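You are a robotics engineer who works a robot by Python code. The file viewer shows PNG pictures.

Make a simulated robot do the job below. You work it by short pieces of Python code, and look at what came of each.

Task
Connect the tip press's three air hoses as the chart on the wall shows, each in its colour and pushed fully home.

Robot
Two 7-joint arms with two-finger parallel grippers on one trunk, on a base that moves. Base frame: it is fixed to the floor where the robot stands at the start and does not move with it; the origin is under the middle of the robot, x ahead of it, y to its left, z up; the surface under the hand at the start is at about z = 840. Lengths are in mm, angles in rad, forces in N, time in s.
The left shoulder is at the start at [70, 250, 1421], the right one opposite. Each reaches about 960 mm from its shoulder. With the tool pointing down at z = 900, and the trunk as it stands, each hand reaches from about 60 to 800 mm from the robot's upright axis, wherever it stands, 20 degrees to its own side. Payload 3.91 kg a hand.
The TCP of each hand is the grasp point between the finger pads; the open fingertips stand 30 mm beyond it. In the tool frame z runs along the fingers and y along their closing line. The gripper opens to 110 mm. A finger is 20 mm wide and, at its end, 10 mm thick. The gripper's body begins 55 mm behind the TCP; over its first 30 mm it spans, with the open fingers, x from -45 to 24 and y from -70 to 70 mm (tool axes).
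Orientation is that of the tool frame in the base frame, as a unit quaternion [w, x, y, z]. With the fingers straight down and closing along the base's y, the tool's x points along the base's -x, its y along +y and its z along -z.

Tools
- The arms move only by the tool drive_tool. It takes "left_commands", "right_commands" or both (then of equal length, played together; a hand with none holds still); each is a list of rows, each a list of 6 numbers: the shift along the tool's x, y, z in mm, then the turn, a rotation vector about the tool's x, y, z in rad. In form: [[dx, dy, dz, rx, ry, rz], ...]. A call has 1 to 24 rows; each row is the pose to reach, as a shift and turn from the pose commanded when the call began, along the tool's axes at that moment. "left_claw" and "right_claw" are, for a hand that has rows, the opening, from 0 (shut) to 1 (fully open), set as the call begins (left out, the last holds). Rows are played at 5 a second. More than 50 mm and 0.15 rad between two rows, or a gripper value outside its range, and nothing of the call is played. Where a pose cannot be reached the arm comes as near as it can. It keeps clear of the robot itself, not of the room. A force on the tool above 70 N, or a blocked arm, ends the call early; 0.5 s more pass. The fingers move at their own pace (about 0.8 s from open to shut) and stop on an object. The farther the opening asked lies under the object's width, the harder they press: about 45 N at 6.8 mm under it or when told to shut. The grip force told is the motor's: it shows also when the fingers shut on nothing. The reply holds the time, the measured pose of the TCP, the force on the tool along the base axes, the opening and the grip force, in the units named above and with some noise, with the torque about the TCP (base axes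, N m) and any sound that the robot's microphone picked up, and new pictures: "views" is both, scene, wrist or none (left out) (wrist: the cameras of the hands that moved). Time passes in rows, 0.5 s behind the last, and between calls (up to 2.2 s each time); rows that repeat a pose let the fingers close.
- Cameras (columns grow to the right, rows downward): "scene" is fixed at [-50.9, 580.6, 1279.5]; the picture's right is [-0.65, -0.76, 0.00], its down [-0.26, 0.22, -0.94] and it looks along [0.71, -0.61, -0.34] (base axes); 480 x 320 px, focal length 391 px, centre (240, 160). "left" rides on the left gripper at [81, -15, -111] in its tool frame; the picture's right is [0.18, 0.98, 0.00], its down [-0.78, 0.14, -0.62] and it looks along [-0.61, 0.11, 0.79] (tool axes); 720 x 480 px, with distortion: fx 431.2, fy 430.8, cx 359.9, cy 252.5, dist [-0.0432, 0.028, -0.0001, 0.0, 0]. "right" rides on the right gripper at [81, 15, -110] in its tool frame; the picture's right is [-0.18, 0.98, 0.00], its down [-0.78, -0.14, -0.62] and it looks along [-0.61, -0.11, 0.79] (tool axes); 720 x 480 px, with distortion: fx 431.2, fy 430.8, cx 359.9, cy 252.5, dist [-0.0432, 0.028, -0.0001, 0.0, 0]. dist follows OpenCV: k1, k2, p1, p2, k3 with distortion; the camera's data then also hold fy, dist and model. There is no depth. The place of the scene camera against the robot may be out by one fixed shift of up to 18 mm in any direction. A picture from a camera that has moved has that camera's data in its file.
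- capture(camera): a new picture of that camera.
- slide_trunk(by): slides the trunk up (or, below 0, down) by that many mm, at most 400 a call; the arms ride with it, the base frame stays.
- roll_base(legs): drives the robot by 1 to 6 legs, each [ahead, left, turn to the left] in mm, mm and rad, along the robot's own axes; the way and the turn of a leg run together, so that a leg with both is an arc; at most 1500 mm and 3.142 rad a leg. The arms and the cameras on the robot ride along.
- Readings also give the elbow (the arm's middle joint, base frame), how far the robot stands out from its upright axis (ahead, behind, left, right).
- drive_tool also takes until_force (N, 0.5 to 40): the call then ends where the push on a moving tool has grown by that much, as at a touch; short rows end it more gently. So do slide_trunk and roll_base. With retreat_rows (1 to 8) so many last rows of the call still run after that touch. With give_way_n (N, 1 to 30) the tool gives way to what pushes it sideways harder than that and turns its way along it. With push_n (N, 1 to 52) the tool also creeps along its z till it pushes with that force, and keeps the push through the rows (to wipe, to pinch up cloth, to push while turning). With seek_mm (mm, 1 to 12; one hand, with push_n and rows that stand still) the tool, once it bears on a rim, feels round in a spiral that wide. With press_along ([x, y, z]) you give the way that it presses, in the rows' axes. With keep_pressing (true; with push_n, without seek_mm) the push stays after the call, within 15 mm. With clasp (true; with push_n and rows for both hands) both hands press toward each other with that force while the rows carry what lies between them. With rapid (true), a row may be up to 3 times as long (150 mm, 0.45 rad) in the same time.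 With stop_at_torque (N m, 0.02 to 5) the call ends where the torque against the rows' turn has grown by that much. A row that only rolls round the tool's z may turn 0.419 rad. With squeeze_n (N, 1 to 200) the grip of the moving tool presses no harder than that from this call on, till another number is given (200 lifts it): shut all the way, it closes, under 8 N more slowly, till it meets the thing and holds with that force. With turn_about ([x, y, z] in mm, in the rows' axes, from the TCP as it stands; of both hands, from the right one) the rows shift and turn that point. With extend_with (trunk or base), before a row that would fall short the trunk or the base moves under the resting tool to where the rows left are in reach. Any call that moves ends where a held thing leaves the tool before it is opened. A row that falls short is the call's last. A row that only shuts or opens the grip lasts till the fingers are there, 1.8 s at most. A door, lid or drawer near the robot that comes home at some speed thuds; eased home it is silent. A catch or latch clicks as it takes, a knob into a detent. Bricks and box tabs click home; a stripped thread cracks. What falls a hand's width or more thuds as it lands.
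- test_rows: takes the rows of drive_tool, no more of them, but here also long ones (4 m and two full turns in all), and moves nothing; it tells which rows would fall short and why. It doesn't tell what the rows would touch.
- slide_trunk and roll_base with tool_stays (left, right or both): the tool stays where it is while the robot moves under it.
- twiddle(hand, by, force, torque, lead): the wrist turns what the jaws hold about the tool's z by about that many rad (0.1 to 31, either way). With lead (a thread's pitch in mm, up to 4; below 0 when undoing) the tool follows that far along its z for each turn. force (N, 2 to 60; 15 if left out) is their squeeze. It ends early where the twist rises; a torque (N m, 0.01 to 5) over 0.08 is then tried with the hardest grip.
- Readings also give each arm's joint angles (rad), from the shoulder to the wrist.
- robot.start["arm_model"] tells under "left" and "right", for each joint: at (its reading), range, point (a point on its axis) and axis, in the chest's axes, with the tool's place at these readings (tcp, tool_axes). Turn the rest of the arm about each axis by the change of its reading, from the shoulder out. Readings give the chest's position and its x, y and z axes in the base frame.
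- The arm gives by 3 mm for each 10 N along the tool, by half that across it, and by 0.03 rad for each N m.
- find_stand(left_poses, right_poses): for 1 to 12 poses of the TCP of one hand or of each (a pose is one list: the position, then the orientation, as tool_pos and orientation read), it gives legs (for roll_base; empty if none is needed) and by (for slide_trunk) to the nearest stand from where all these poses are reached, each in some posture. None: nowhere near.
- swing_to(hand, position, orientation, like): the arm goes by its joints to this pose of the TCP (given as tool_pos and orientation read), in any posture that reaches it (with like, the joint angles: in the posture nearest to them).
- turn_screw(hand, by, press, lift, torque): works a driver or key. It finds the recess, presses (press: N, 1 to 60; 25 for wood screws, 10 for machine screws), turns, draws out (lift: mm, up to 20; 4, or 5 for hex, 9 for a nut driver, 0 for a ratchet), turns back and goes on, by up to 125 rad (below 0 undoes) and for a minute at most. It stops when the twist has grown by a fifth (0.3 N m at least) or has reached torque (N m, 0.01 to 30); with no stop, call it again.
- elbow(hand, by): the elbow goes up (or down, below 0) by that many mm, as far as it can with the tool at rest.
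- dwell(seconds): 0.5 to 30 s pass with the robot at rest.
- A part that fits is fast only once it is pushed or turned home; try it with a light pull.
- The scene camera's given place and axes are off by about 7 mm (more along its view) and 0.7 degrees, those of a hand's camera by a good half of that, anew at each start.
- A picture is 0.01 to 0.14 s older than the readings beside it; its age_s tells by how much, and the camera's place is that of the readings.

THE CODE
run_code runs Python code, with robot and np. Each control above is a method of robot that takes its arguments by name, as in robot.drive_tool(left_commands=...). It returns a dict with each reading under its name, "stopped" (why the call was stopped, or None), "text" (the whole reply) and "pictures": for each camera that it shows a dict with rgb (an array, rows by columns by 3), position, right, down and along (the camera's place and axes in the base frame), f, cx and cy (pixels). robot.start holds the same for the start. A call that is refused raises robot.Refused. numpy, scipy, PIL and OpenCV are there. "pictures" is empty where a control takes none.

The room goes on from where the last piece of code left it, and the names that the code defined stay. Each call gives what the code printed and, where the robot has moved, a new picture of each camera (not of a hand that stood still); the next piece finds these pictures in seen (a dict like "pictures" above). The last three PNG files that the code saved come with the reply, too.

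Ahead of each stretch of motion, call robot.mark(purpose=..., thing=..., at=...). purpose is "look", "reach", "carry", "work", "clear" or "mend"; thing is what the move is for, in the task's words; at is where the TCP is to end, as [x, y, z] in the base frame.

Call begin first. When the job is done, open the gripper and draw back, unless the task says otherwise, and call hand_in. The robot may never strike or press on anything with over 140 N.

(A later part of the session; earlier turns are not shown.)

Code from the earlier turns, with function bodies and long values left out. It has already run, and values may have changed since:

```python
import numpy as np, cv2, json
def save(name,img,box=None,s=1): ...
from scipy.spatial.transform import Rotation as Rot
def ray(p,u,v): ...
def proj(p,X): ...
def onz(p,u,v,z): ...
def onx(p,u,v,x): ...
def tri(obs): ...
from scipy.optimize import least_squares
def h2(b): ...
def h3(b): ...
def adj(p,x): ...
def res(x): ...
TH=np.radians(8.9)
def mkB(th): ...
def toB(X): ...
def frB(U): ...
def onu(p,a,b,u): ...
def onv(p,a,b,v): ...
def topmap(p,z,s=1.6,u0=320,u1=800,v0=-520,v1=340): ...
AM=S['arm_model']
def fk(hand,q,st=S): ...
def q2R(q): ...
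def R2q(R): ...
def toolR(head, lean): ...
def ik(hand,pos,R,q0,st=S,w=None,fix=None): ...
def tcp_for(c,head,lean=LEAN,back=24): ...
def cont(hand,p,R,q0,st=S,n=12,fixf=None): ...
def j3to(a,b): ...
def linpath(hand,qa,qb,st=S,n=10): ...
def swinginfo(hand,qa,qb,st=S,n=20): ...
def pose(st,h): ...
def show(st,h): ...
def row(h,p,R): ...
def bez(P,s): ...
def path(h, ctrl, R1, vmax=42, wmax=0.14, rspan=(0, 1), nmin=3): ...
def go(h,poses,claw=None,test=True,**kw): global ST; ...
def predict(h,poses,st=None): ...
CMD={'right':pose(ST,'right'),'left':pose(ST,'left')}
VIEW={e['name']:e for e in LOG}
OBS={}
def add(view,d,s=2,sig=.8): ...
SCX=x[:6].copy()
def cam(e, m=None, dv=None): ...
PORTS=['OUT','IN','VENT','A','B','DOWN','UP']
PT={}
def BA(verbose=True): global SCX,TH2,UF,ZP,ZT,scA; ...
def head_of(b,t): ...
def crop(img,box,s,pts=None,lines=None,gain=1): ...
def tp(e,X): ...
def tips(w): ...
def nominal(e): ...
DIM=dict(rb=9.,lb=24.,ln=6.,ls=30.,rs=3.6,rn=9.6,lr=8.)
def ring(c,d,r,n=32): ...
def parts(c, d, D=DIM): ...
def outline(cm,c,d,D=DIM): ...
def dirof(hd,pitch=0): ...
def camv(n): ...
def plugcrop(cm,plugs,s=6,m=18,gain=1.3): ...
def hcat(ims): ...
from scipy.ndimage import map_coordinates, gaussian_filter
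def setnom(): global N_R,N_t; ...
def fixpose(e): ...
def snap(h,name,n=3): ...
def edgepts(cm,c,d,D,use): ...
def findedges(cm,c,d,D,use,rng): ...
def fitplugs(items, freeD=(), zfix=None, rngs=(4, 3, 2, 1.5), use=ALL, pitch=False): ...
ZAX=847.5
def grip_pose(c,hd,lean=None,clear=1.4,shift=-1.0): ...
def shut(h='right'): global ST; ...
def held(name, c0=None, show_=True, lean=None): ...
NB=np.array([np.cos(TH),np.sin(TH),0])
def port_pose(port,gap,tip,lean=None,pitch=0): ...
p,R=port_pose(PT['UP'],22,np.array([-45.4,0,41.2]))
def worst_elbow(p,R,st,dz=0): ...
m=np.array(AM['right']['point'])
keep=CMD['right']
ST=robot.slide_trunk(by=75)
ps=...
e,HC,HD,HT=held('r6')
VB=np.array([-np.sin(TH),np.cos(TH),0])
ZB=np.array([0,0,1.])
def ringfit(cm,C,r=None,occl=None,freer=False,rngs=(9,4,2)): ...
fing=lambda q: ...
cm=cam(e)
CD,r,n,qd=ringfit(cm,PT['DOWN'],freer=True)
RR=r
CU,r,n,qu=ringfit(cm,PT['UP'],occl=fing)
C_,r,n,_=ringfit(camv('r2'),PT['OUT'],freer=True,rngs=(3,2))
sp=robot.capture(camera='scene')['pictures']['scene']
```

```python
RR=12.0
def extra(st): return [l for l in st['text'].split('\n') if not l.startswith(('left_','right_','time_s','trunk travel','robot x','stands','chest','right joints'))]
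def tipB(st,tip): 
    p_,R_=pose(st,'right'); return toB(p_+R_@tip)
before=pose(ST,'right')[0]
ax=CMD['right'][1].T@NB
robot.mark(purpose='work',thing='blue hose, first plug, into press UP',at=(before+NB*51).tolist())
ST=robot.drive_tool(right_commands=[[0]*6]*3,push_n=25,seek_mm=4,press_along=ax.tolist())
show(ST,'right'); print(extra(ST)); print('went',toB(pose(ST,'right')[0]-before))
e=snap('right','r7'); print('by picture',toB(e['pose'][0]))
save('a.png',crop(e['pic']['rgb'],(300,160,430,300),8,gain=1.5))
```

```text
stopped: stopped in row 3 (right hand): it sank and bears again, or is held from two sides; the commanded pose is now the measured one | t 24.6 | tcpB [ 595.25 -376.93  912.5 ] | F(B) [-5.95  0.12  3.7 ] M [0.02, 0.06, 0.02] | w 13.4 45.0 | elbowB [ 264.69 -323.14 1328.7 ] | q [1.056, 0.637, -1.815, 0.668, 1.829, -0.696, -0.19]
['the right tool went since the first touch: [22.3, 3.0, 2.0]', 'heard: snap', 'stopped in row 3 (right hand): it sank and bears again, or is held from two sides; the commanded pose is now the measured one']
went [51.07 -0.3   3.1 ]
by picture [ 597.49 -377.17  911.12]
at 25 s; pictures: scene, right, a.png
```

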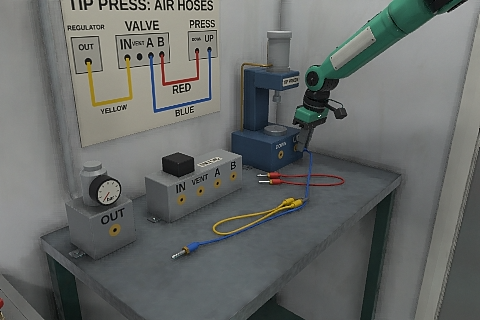

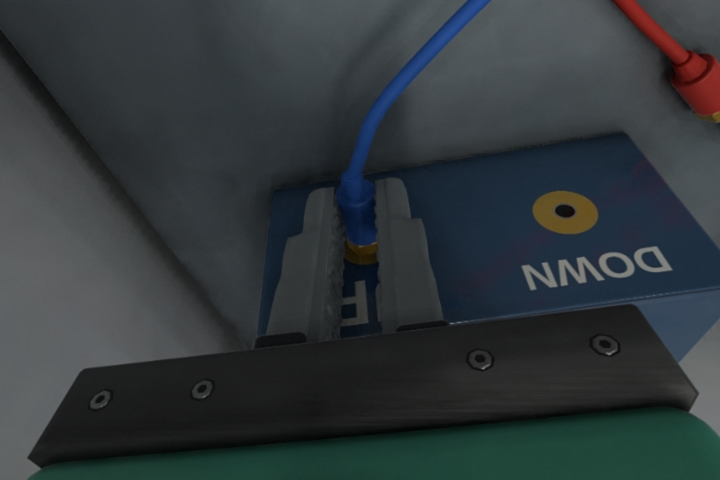

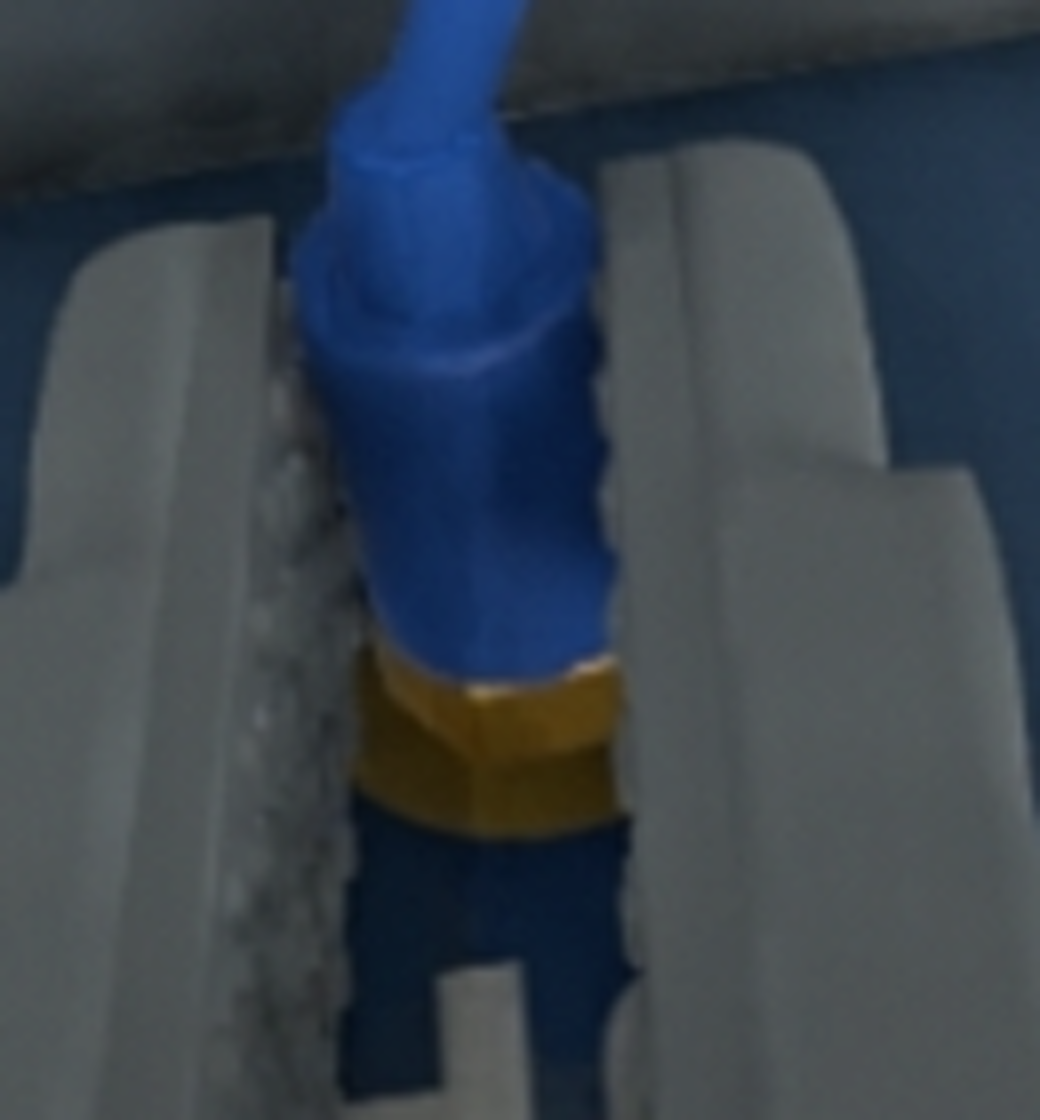

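```python
CMD['right']=pose(ST,'right')
def gapcheck(e,tipc):
    cm=cam(e); c=e['pose'][0]+e['pose'][1]@tipc; return c
def pulltest(d=3.0,uf=14):
    global ST
    ax=CMD['right'][1].T@NB; b=pose(ST,'right')[0]
    rows=[list(-ax*d*f)+[0,0,0] for f in(.35,.7,1,1)]
    ST=robot.drive_tool(right_commands=rows,until_force=uf); show(ST,'right'); print(extra(ST),'moved',toB(pose(ST,'right')[0]-b))
    CMD['right']=pose(ST,'right') if ST['stopped'] else (CMD['right'][0]-NB*d,CMD['right'][1])
robot.mark(purpose='work',thing='blue hose at press UP, light pull check',at=(CMD['right'][0]-NB*3).tolist())
pulltest()
e8=snap('right','r8'); print('by picture',toB(e8['pose'][0]))
save('a.png',hcat([crop(VIEW[n]['pic']['rgb'],(320,160,410,300),8,gain=1.5) for n in('r7','r8')]))
for n in('r7','r8'): print(toB(ringfit(cam(VIEW[n]),PT['DOWN'],freer=True)[0]))
```

```text
stopped: None | t 25.5 | tcpB [ 595.05 -376.9   912.2 ] | F(B) [1.97 0.3  0.7 ] M [0.01, -0.07, -0.03] | w 13.4 45.3 | elbowB [ 264.67 -325.26 1328.2 ] | q [1.058, 0.646, -1.819, 0.688, 1.82, -0.684, -0.176]
[] moved [-0.2   0.03 -0.3 ]
by picture [ 596.79 -377.49  911.15]
[ 620.84 -297.38  885.33]
[ 620.84 -297.65  885.26]
at 26 s; pictures: scene, a.png
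```

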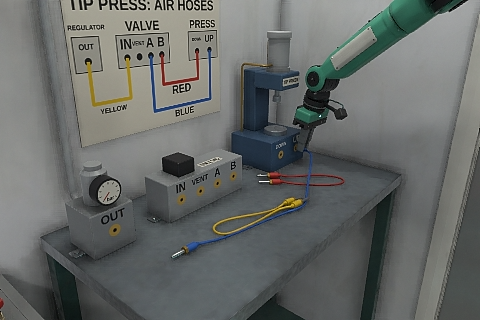

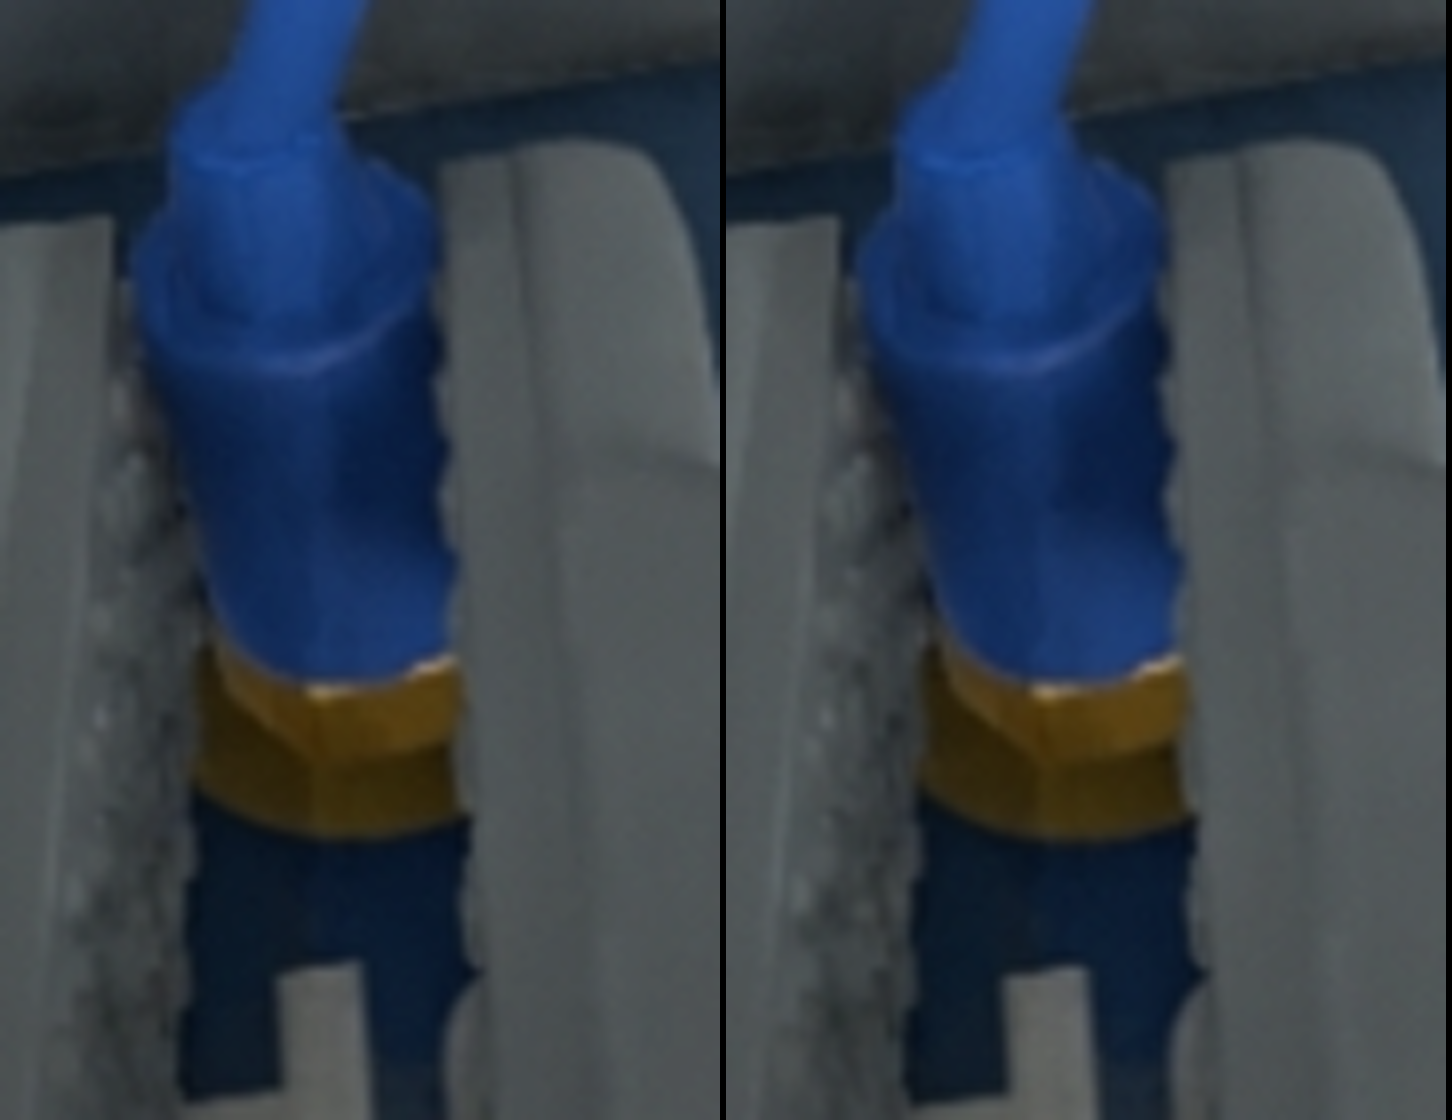

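```python
pulltest(2.5,9)
e9=snap('right','r9'); print('by picture',toB(e9['pose'][0]))
save('a.png',hcat([crop(VIEW[n]['pic']['rgb'],(320,160,410,300),8,gain=1.5) for n in('r7','r9')]))
for n in('r7','r9'): print(proj(cam(VIEW[n]),ringfit(cam(VIEW[n]),PT['DOWN'],freer=True)[0]))
sp=robot.capture(camera='scene')['pictures']['scene']; save('b.png',sp['rgb'],(160,140,360,270),7)
```

```text
stopped: None | t 26.6 | tcpB [ 594.96 -376.88  912.1 ] | F(B) [ 6.39  0.11 -0.2 ] M [-0.01, -0.1, -0.02] | w 13.4 45.7 | elbowB [ 262.48 -328.87 1326.5 ] | q [1.058, 0.649, -1.82, 0.696, 1.817, -0.679, -0.171]
[] moved [-0.1   0.02 -0.1 ]
by picture [ 596.28 -377.65  911.35]
[564.25 211.1 ]
[564.39 211.16]
at 27 s; pictures: scene, a.png, b.png
```

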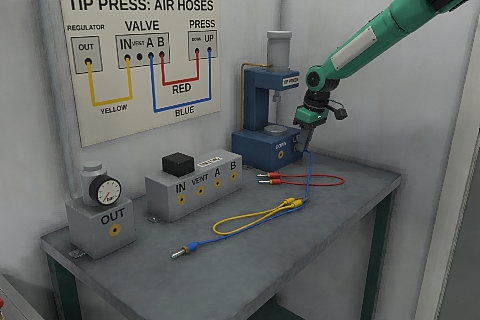

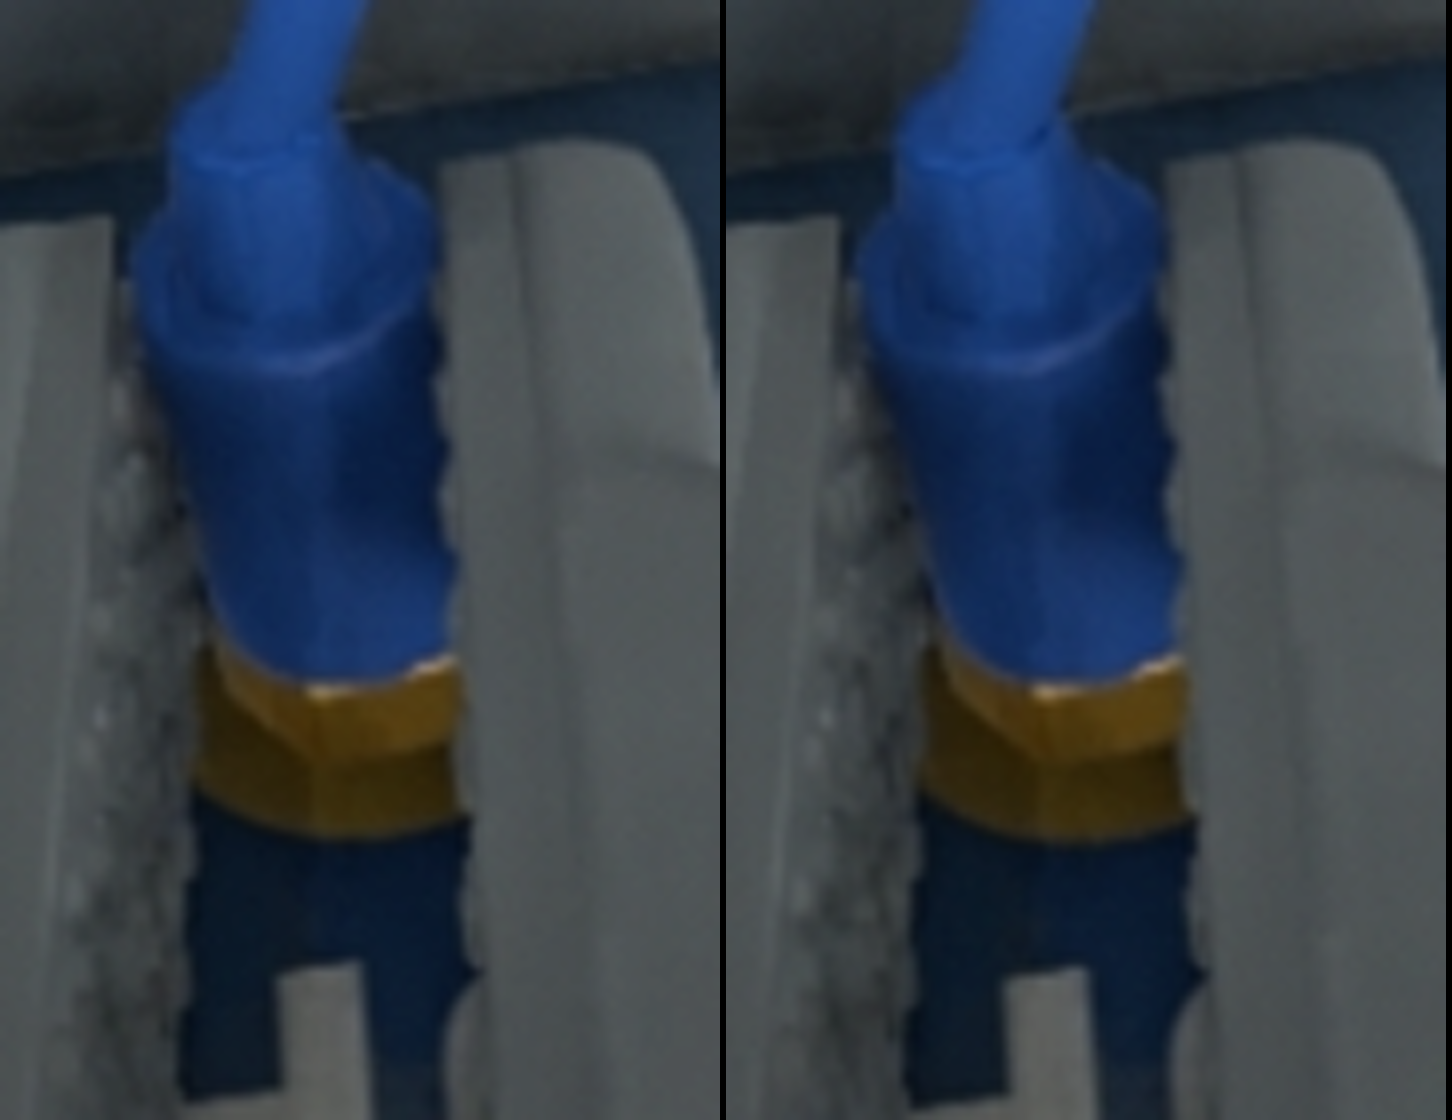

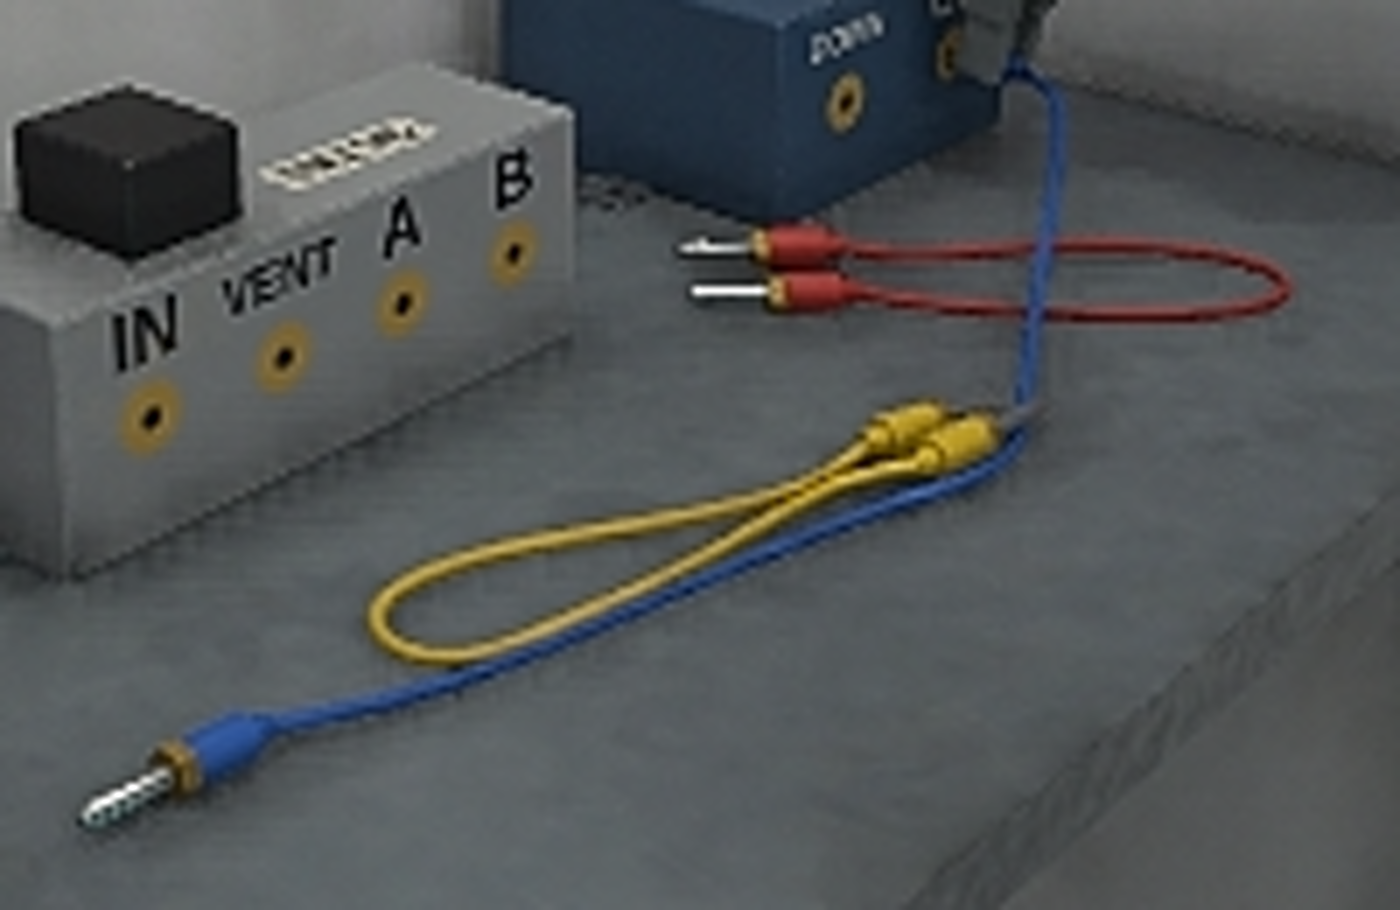

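```python
def tool_on(e,u,v,axis,val):
    o,d=ray(cam(e),u,v); pt,Rt=e['pose']; o=Rt.T@(o-pt); d=Rt.T@d; return o+d*(val-o[axis])/d[axis]
e=VIEW['r3']
for k,a in {'tip out':(860,355),'step in':(882,428),'step out':(911,430),'mid':(928,500),'mid2':(948,555),'root':(968,632),'block':(985,632),'L step':(515,486),'L root':(455,680),'L block':(428,690)}.items(): print(k,tool_on(e,*h2(a),0,10))
for k,a in {'railR':(1270,608),'railL':(163,740),'railR2':(1396,788),'railL2':(55,915)}.items(): print(k,tool_on(e,*h2(a),0,24),tool_on(e,*h2(a),2,-55))
cm=camv('right0'); its=[]
for b,t in[((722,443),(797,467)),((688,498),(757,521))]:
    B_,T_=onz(cm,*h2(b),ZAX),onz(cm,*h2(t),ZAX); its.append([B_,head_of(B_,T_),[cm]])
FR,_,m=fitplugs(its,zfix=ZAX,rngs=(3,2,1.5)); print([(toB(f[0]),f[1]-8.9) for f in FR])
F6,_,m=fitplugs([[FR[1][0],FR[1][1],[camv('r6')]]],zfix=ZAX,rngs=(9,6,3,2),use=('body','front','rear')); print([(toB(f[0]),f[1]-8.9) for f in F6])
print('press corner',toB(onz(camv('r6'),601,197.5,840)),toB(onz(cam(VIEW['r9']),624,131.5,840)),toB(onz(cm,*h2((668,529)),840)),'top',onu(camv('r6'),676,349,621),onu(cam(VIEW['r9']),560,309,621))
save('a.png',hcat([plugcrop(cm,[(f[0],dirof(f[1])) for f in FR],7),plugcrop(camv('r6'),[(f[0],dirof(f[1])) for f in F6],6)]))
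```

```text
tip out [10.   27.25 25.08]
step in [10.   27.53  1.17]
step out [10.   31.71 -0.51]
mid [ 10.    30.95 -17.95]
mid2 [ 10.    31.28 -29.47]
root [ 10.    30.79 -42.77]
block [ 10.    32.65 -43.09]
L step [ 10.   -31.46  -0.15]
L root [ 10.   -31.46 -40.61]
L block [ 10.   -34.71 -41.74]
railR [ 24.    54.35 -57.09] [ 21.63  55.86 -55.  ]
railL [ 24.   -53.67 -57.29] [ 21.4  -56.57 -55.  ]
railR2 [ 24.    54.19 -75.55] [-11.31  76.61 -55.  ]
railL2 [ 24.   -53.69 -75.42] [-10.96 -92.63 -55.  ]
[(array([ 568.86, -201.38,  847.5 ]), np.float64(47.223826359548724)), (array([ 598.74, -231.96,  847.5 ]), np.float64(44.30207715099744))]
[(array([ 598.66, -231.68,  847.5 ]), np.float64(44.27748637258267))]
press corner [ 623.33 -251.2   840.  ] [ 623.49 -253.74  840.  ] [ 623.73 -253.16  840.  ] top [ 621.   -251.73  927.66] [ 621.   -314.04  928.08]
at 27 s; pictures: a.png
```

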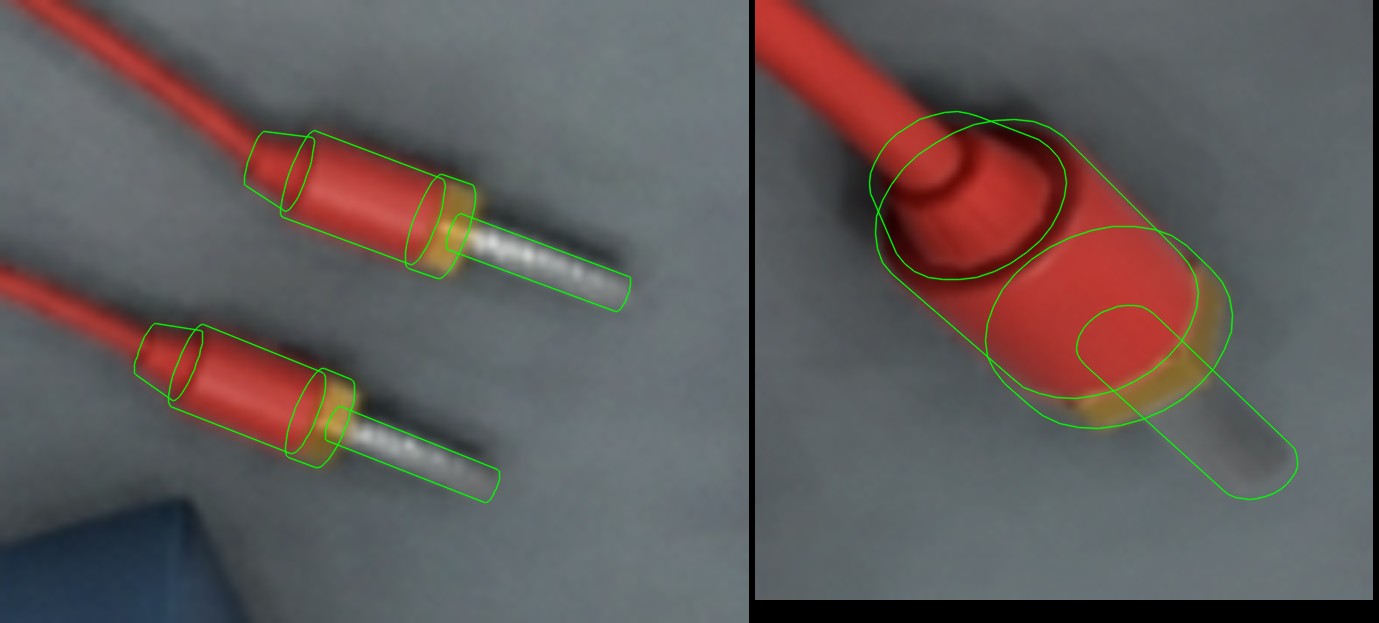

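```python
def boxpts(x,y,z,step=4):
    g=[np.linspace(a,b,max(2,int(np.ceil((b-a)/step))+1)) for a,b in(x,y,z)]; X,Y,Z=np.meshgrid(*g,indexing='ij')
    m=np.zeros(X.shape,bool); m[0]=m[-1]=True; m[:,0]=m[:,-1]=True; m[:,:,0]=m[:,:,-1]=True
    return np.c_[X[m],Y[m],Z[m]]
def gripper_pts(w):
    h=w/2; o={}
    o['fingers']=np.concatenate([boxpts((-10,10),sorted((s*h,s*(h+11))),(0,30),2.5) for s in(1,-1)]+[boxpts((-10,10),sorted((s*h,s*(h+15.3))),(-43,0),3) for s in(1,-1)]+[boxpts((-12,12),sorted((s*h,s*(h+18))),(-55,-43)) for s in(1,-1)])
    o['body']=np.r_[boxpts((-45,24),(-56,56),(-85,-55)),boxpts((-45,40),(-56,56),(-230,-85),10)]
    o['cam']=boxpts((60,110),(-10,40),(-140,-92),8)
    return o
OBST={'valve':((622,700),(-127,113),(840,929)),'solenoid':((640,697),(18,70),(929,968)),'reg':((622,700),(199,287),(840,929)),'gauge':((621,700),(212,274),(929,1012)),
 'press':((622,772),(-421,-251),(840,929)),'anvil':((645,700),(-365,-305),(929,945)),'head':((636,772),(-372,-300),(1055,1220)),'wallR':((0,800),(-520,-490),(0,2000))}
def clearance(p,R,w,only=None):
    out={}
    for n,P in gripper_pts(w).items():
        U=toB(p+P@R.T); best=(1e9,None)
        for k,b in OBST.items():
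            b=np.array(b,float); dd=np.maximum(b[:,0]-U,U-b[:,1]); d=(np.linalg.norm(np.maximum(dd,0),axis=1)+np.minimum(dd.max(1),0)).min()
            if d<best[0]: best=(round(float(d),1),k)
        out[n]=best
        if n=='fingers': out['table']=round(float(U[:,2].min()-840),1)
    return out
def grip_pose2(c,hd,lean,roll=0,yaw=0,shift=-1,w=24,clear=1.4):
    d=dirof(hd+yaw); R=Rot.from_rotvec(-d*np.radians(roll)).as_matrix()@toolR(hd+yaw,lean); l=np.radians(lean)
    above=7.4-(clear+10*np.sin(l)+(w/2+8)*abs(np.sin(np.radians(roll)))); back=30-above/np.cos(l)
    return np.array(c)+d*shift-R[:,2]*back,R
RC2,RH2=FR[1][0],FR[1][1]
for lean,roll,yaw in[(18,0,0),(18,3,-3),(20,3,-3),(22,3,-3),(20,3,-5),(18,4,-4)]:
    print(lean,roll,yaw,clearance(*grip_pose2(RC2,RH2,lean,roll,yaw,.5),24))
pg,Rg=grip_pose2(RC2,RH2,20,3,-4,.5)
ph=pg+frB([-14,-2,34]); print(toB(ph),clearance(ph,Rg,24))
p0=CMD['right'][0]
ps=path('right',[p0+frB([-8,0,55]),frB([560,-330,985]),ph+frB([-15,-10,60]),ph],Rg,vmax=30,rspan=(.2,.85))
for x_ in ps: print(toB(x_[0]).round(),clearance(*x_,24),worst_elbow(*x_,ST))
print(robot.test_rows(right_commands=[row('right',*x_) for x_ in ps+[(pg,Rg)]])['text'])
```

```text
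18 0 0 {'fingers': (3.1, 'press'), 'table': 1.5, 'body': (-1.5, 'press'), 'cam': (84.1, 'press')}
18 3 -3 {'fingers': (5.3, 'press'), 'table': 1.3, 'body': (3.6, 'press'), 'cam': (91.5, 'press')}
20 3 -3 {'fingers': (6.2, 'press'), 'table': 1.3, 'body': (4.3, 'press'), 'cam': (93.5, 'press')}
22 3 -3 {'fingers': (6.8, 'press'), 'table': 1.3, 'body': (4.9, 'press'), 'cam': (95.5, 'press')}
20 3 -5 {'fingers': (6.5, 'press'), 'table': 1.3, 'body': (4.9, 'press'), 'cam': (95.8, 'press')}
18 4 -4 {'fingers': (6.1, 'press'), 'table': 1.3, 'body': (5.4, 'press'), 'cam': (93.8, 'press')}
[ 576.82 -238.85  908.12] {'fingers': (15.8, 'press'), 'table': 35.3, 'body': (37.6, 'head'), 'cam': (117.1, 'press')}
[ 587. -376.  925.] {'fingers': (18.4, 'press'), 'table': 53.5, 'body': (29.4, 'head'), 'cam': (101.4, 'wallR')} (-339, 728)
[ 581. -366.  948.] {'fingers': (25.0, 'press'), 'table': 76.4, 'body': (31.0, 'head'), 'cam': (111.6, 'wallR')} (-359, 707)
[ 574. -346.  962.] {'fingers': (28.8, 'press'), 'table': 90.4, 'body': (33.1, 'head'), 'cam': (113.8, 'wallR')} (-373, 686)
[ 569. -323.  967.] {'fingers': (31.9, 'press'), 'table': 95.4, 'body': (29.1, 'head'), 'cam': (119.8, 'wallR')} (-378, 670)
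[ 567. -298.  965.] {'fingers': (30.9, 'press'), 'table': 92.7, 'body': (28.4, 'head'), 'cam': (127.0, 'wallR')} (-378, 660)
[ 567. -275.  956.] {'fingers': (27.0, 'press'), 'table': 83.5, 'body': (27.9, 'head'), 'cam': (133.6, 'wallR')} (-374, 657)
[ 569. -255.  941.] {'fingers': (22.6, 'press'), 'table': 68.2, 'body': (30.0, 'head'), 'cam': (137.6, 'wallR')} (-364, 662)
[ 574. -242.  920.] {'fingers': (17.8, 'press'), 'table': 47.6, 'body': (36.6, 'head'), 'cam': (125.1, 'press')} (-350, 674)
[ 577. -239.  908.] {'fingers': (15.8, 'press'), 'table': 35.3, 'body': (37.6, 'head'), 'cam': (117.1, 'press')} (-342, 683)
every row is in reach
at 27 s; pictures: scene
```

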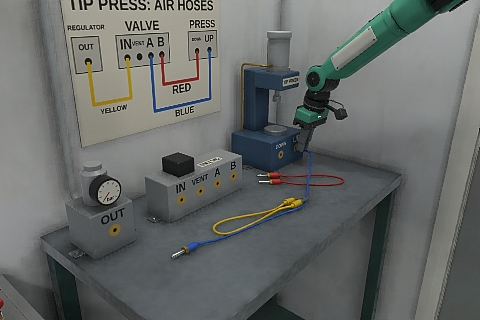

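```python
def snap(h,name,n=3):
    pics=[robot.capture(camera=h)['pictures'][h] for i in range(n)]
    pic=dict(pics[-1]); pic['rgb']=np.mean([q['rgb'] for q in pics],0).round().astype(np.uint8)
    e=dict(hand=h,pic=pic,pose=pose(ST,h),read=pose(ST,h),w=ST[h+'_width'],name=name)
    if h=='right': fixpose(e); print(name,'by picture',toB(e['pose'][0]),'reading',toB(e['read'][0]))
    VIEW[name]=e; return e
def release(thing,w=24):
    global ST
    robot.mark(purpose='clear',thing=thing,at=CMD['right'][0].tolist())
    ST=robot.drive_tool(right_commands=[[0]*6],right_claw=w/110); show(ST,'right')
release('blue hose at press UP',24.5)
robot.mark(purpose='reach',thing='red hose, first plug',at=pg.tolist())
go('right',ps); print('cmd',toB(ph))
e=snap('right','r10')
F,_,m=fitplugs([[RC2,RH2,[cam(e)]]],zfix=ZAX,rngs=(8,5,3,2)); print(toB(F[0][0]),F[0][1]-8.9,m)
save('a.png',plugcrop(cam(e),[(F[0][0],dirof(F[0][1]))],6,45))
```

```text
stopped: None | t 29.4 | tcpB [ 596.03 -377.76  912.6 ] | F(B) [ 0.26 -0.95  0.  ] M [0.01, 0.01, 0.0] | w 24.5 0.1 | elbowB [ 262.48 -328.87 1326.5 ] | q [1.058, 0.649, -1.817, 0.693, 1.817, -0.682, -0.171]
stopped: None | t 31.7 | tcpB [ 579.01 -238.25  908.9 ] | F(B) [-0.57  0.9  -1.  ] M [-0.01, -0.02, 0.0] | w 24.5 0.0 | elbowB [ 248.66 -341.48 1333.4 ] | q [1.059, 0.698, -1.857, 1.079, 1.644, -0.506, -0.529]
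["right joints allow a turn about the tool's z of: [4.014, -2.443]"]
cmd [ 576.82 -238.85  908.12]
r10 by picture [ 578.65 -238.14  907.59] reading [ 579.01 -238.25  908.9 ]
[ 598.62 -232.12  847.5 ] 43.87210616719783 0.14470995693676064
at 32 s; pictures: scene, right, a.png
```

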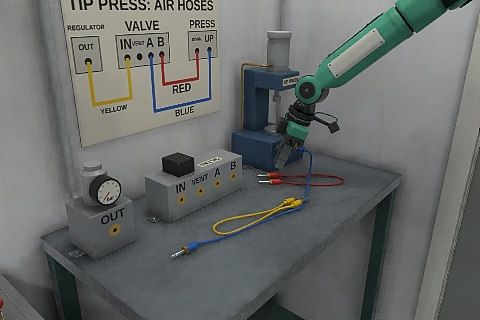

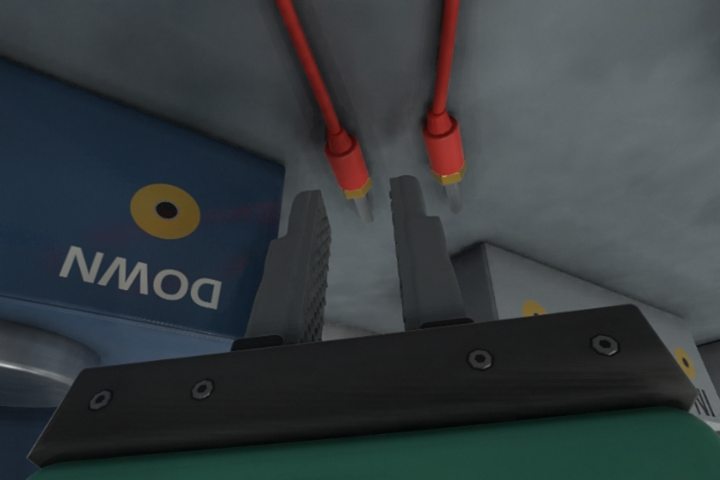

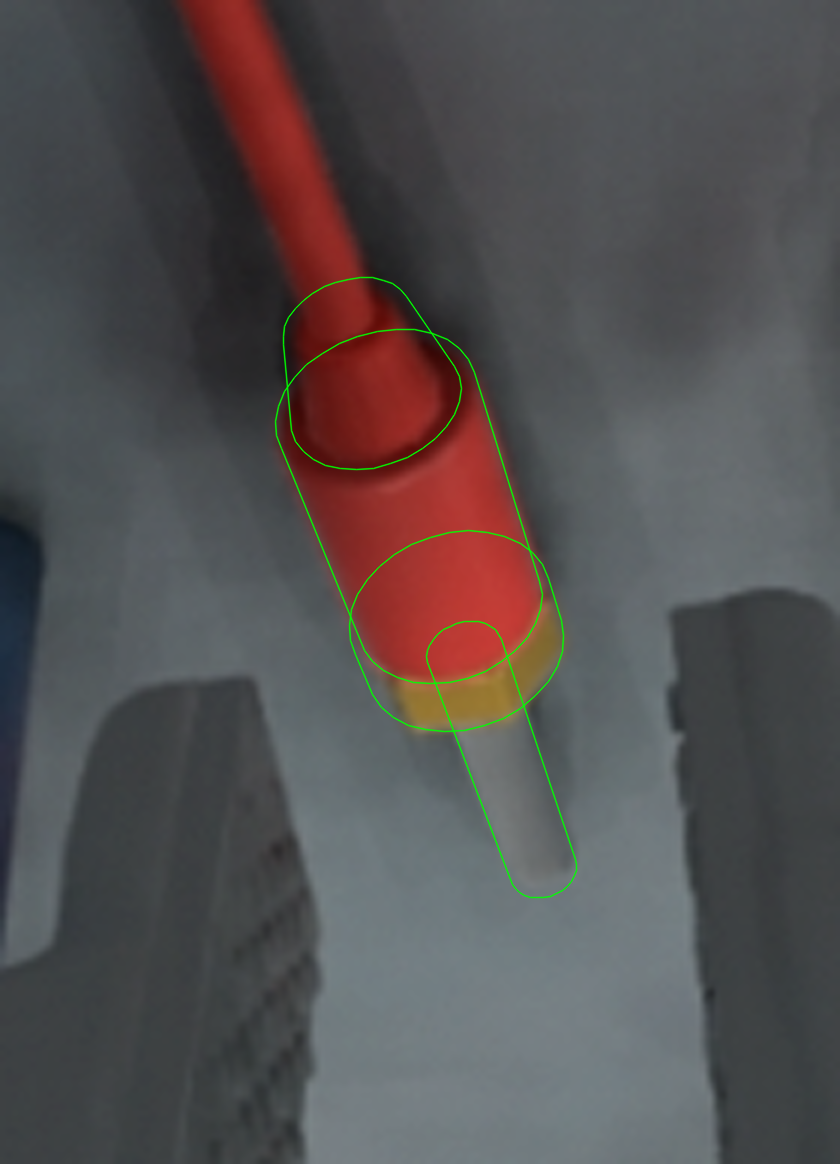

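```python
C_,r,n,_=ringfit(cam(e),PT['DOWN'],freer=True); print('DOWN',toB(C_),r,n); OBS[('r10','DOWN')]=(*proj(cam(e),C_),.4)
print('corner',toB(onz(cam(e),285,165,840)),'rot err',Rot.from_matrix(Rg.T@e['pose'][1]).as_rotvec()*1000)
PC,PH=F[0][0],F[0][1]
pg,Rg=grip_pose2(PC,RH2,20,3,-4,.5)
CMD['right']=(e['pose'][0],Rg)
ps=path('right',[pg+frB([-2,0,18]),pg],Rg,vmax=16)
print([clearance(*x_,24.5) for x_ in ps[-2:]])
go('right',ps); print('cmd',toB(pg))
e=snap('right','r11')
F,_,m=fitplugs([[PC,PH,[cam(e)]]],zfix=ZAX,rngs=(8,5,3,2),use=('stem','front','rear','tip')); print(toB(F[0][0]),F[0][1]-8.9,m,'in tool',e['pose'][1].T@(F[0][0]-e['pose'][0]),'want',Rg.T@(PC-pg))
save('a.png',plugcrop(cam(e),[(F[0][0],dirof(F[0][1]))],6,45))
```

```text
DOWN [ 620.84 -296.    884.49] 12.045617733027248 72
corner [ 622.09 -252.15  840.  ] rot err [ 2.22 -1.49 -1.28]
[{'fingers': (6.8, 'press'), 'table': 6.8, 'body': (9.9, 'press'), 'cam': (96.4, 'press')}, {'fingers': (6.3, 'press'), 'table': 1.3, 'body': (4.7, 'press'), 'cam': (94.8, 'press')}]
stopped: None | t 32.9 | tcpB [ 590.23 -238.38  875.7 ] | F(B) [ 0.4  -0.67  0.  ] M [0.05, -0.03, 0.01] | w 24.5 0.1 | elbowB [ 253.86 -314.76 1303.9 ] | q [0.979, 0.613, -1.782, 0.906, 1.728, -0.515, -0.681]
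["right joints allow a turn about the tool's z of: [4.189, -2.269]"]
cmd [ 590.69 -237.01  874.12]
r11 by picture [ 590.14 -236.75  874.58] reading [ 590.23 -238.38  875.7 ]
[ 599.23 -231.19  847.5 ] 44.18937106061529 0.13867136896237908 in tool [-0.53 -0.14 29.09] want [ 0.47  0.   28.2 ]
at 33 s; pictures: scene, right, a.png
```

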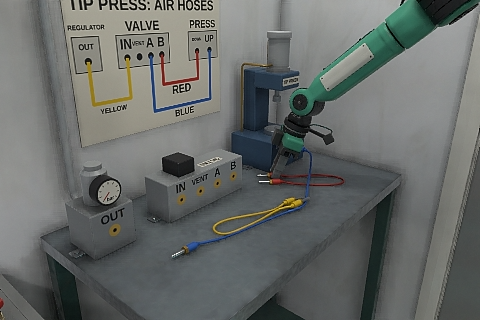

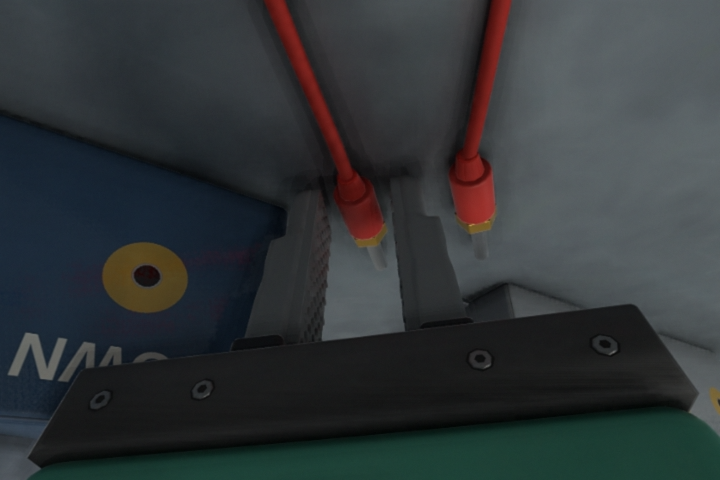

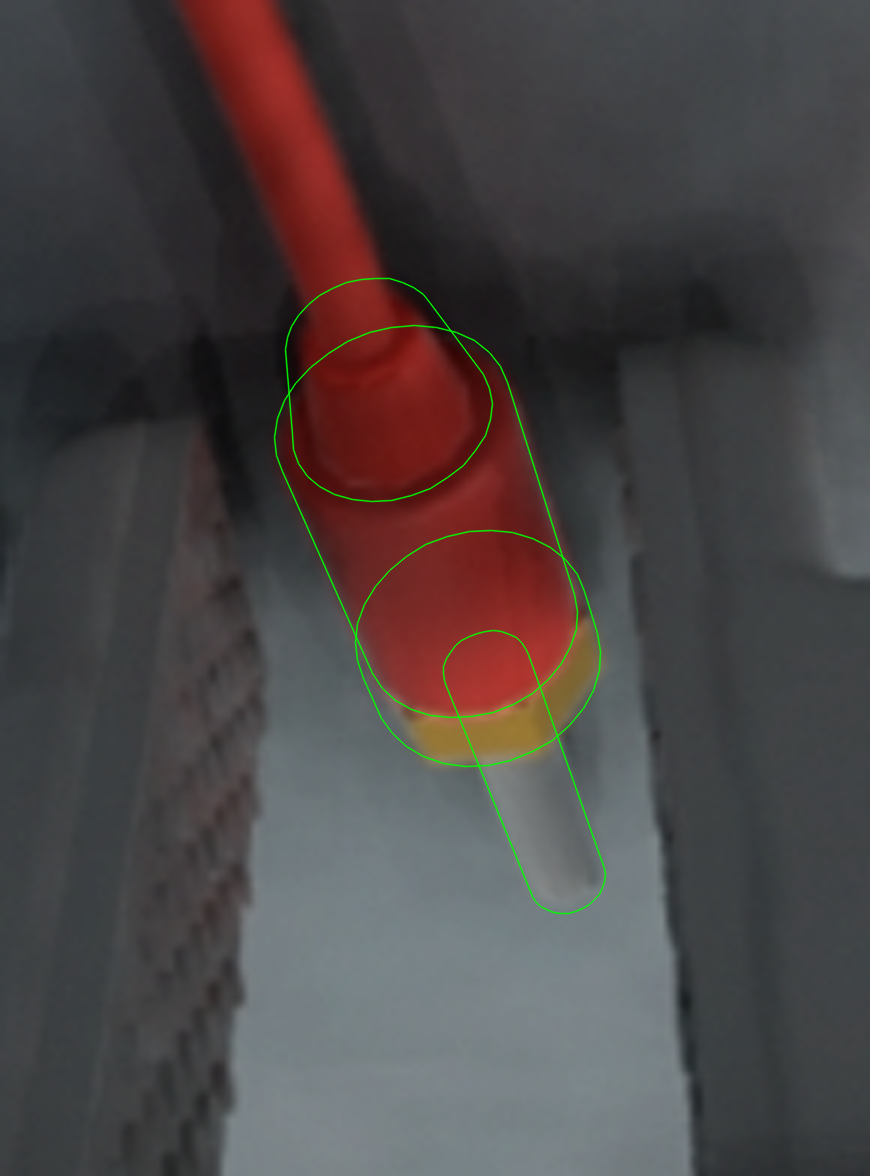

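```python
go('right',[(CMD['right'][0]+[0,0,-1.3]+dirof(PH)*.5,Rg)],claw=19.5/110)
shut()
def held(name,c0,lean,show_=True):
    e=snap('right',name); cm=cam(e); pt,Rt=e['pose']; l=np.radians(lean)
    def un(z):
        a=l+z[3]; d=np.array([-np.cos(a),z[4],np.sin(a)]); return pt+Rt@z[:3],Rt@d/np.linalg.norm(d)
    z0=np.r_[c0,0,0]; z=z0.copy(); use=('stem','front','rear','tip')
    for rng in(5,3,2,1.5):
        tg,nn,ok=findedges(cm,*un(z),DIM,use,rng); ok&=tg[:,0]<np.interp(tg[:,1],[180,290],[374,378])
        s=least_squares(lambda z:np.r_[(((proj(cm,edgepts(cm,*un(z),DIM,use)[0])-tg)*nn).sum(1))[ok]/.5,(z-z0)/[1.5,.4,.4,.03,.015]],z,loss='cauchy'); z=s.x
    c,d=un(z); ct,dt=Rt.T@(c-pt),Rt.T@d; tip=ct+dt*(DIM['lb']/2+DIM['ln']+DIM['ls'])
    print('held: centre',ct,'pitch up',np.degrees(-z[3]).round(2),'yaw',np.degrees(z[4]).round(2),'tip',tip,'res',np.median(np.abs(s.fun)).round(2))
    if show_: save('a.png',plugcrop(cm,[(c,d)],6,45))
    return e,ct,dt,tip
e,HC,HD,HT=held('r12',np.array([0,0,28.]),20)
```

```text
stopped: None | t 33.6 | tcpB [ 590.66 -237.54  873.2 ] | F(B) [-1.11 -0.64 -0.5 ] M [0.01, 0.0, -0.01] | w 19.4 0.0 | elbowB [ 259.84 -312.77 1301.5 ] | q [0.976, 0.607, -1.778, 0.897, 1.731, -0.517, -0.688]
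["right joints allow a turn about the tool's z of: [4.189, -2.269]"]
stopped: None | t 34.2 | tcpB [ 591.61 -237.29  875.2 ] | F(B) [-0.81  0.02  0.4 ] M [-0.01, 0.0, -0.02] | w 13.3 45.2 | elbowB [ 255.81 -312.64 1299.2 ] | q [0.972, 0.613, -1.772, 0.901, 1.737, -0.513, -0.696]
r12 by picture [ 589.93 -235.75  873.34] reading [ 591.61 -237.29  875.2 ]
held: centre [ 0.48 -0.11 27.99] pitch up 0.35 yaw -0.12 tip [-42.97  -0.2   43.5 ] res 0.26
at 34 s; pictures: scene, right, a.png
```

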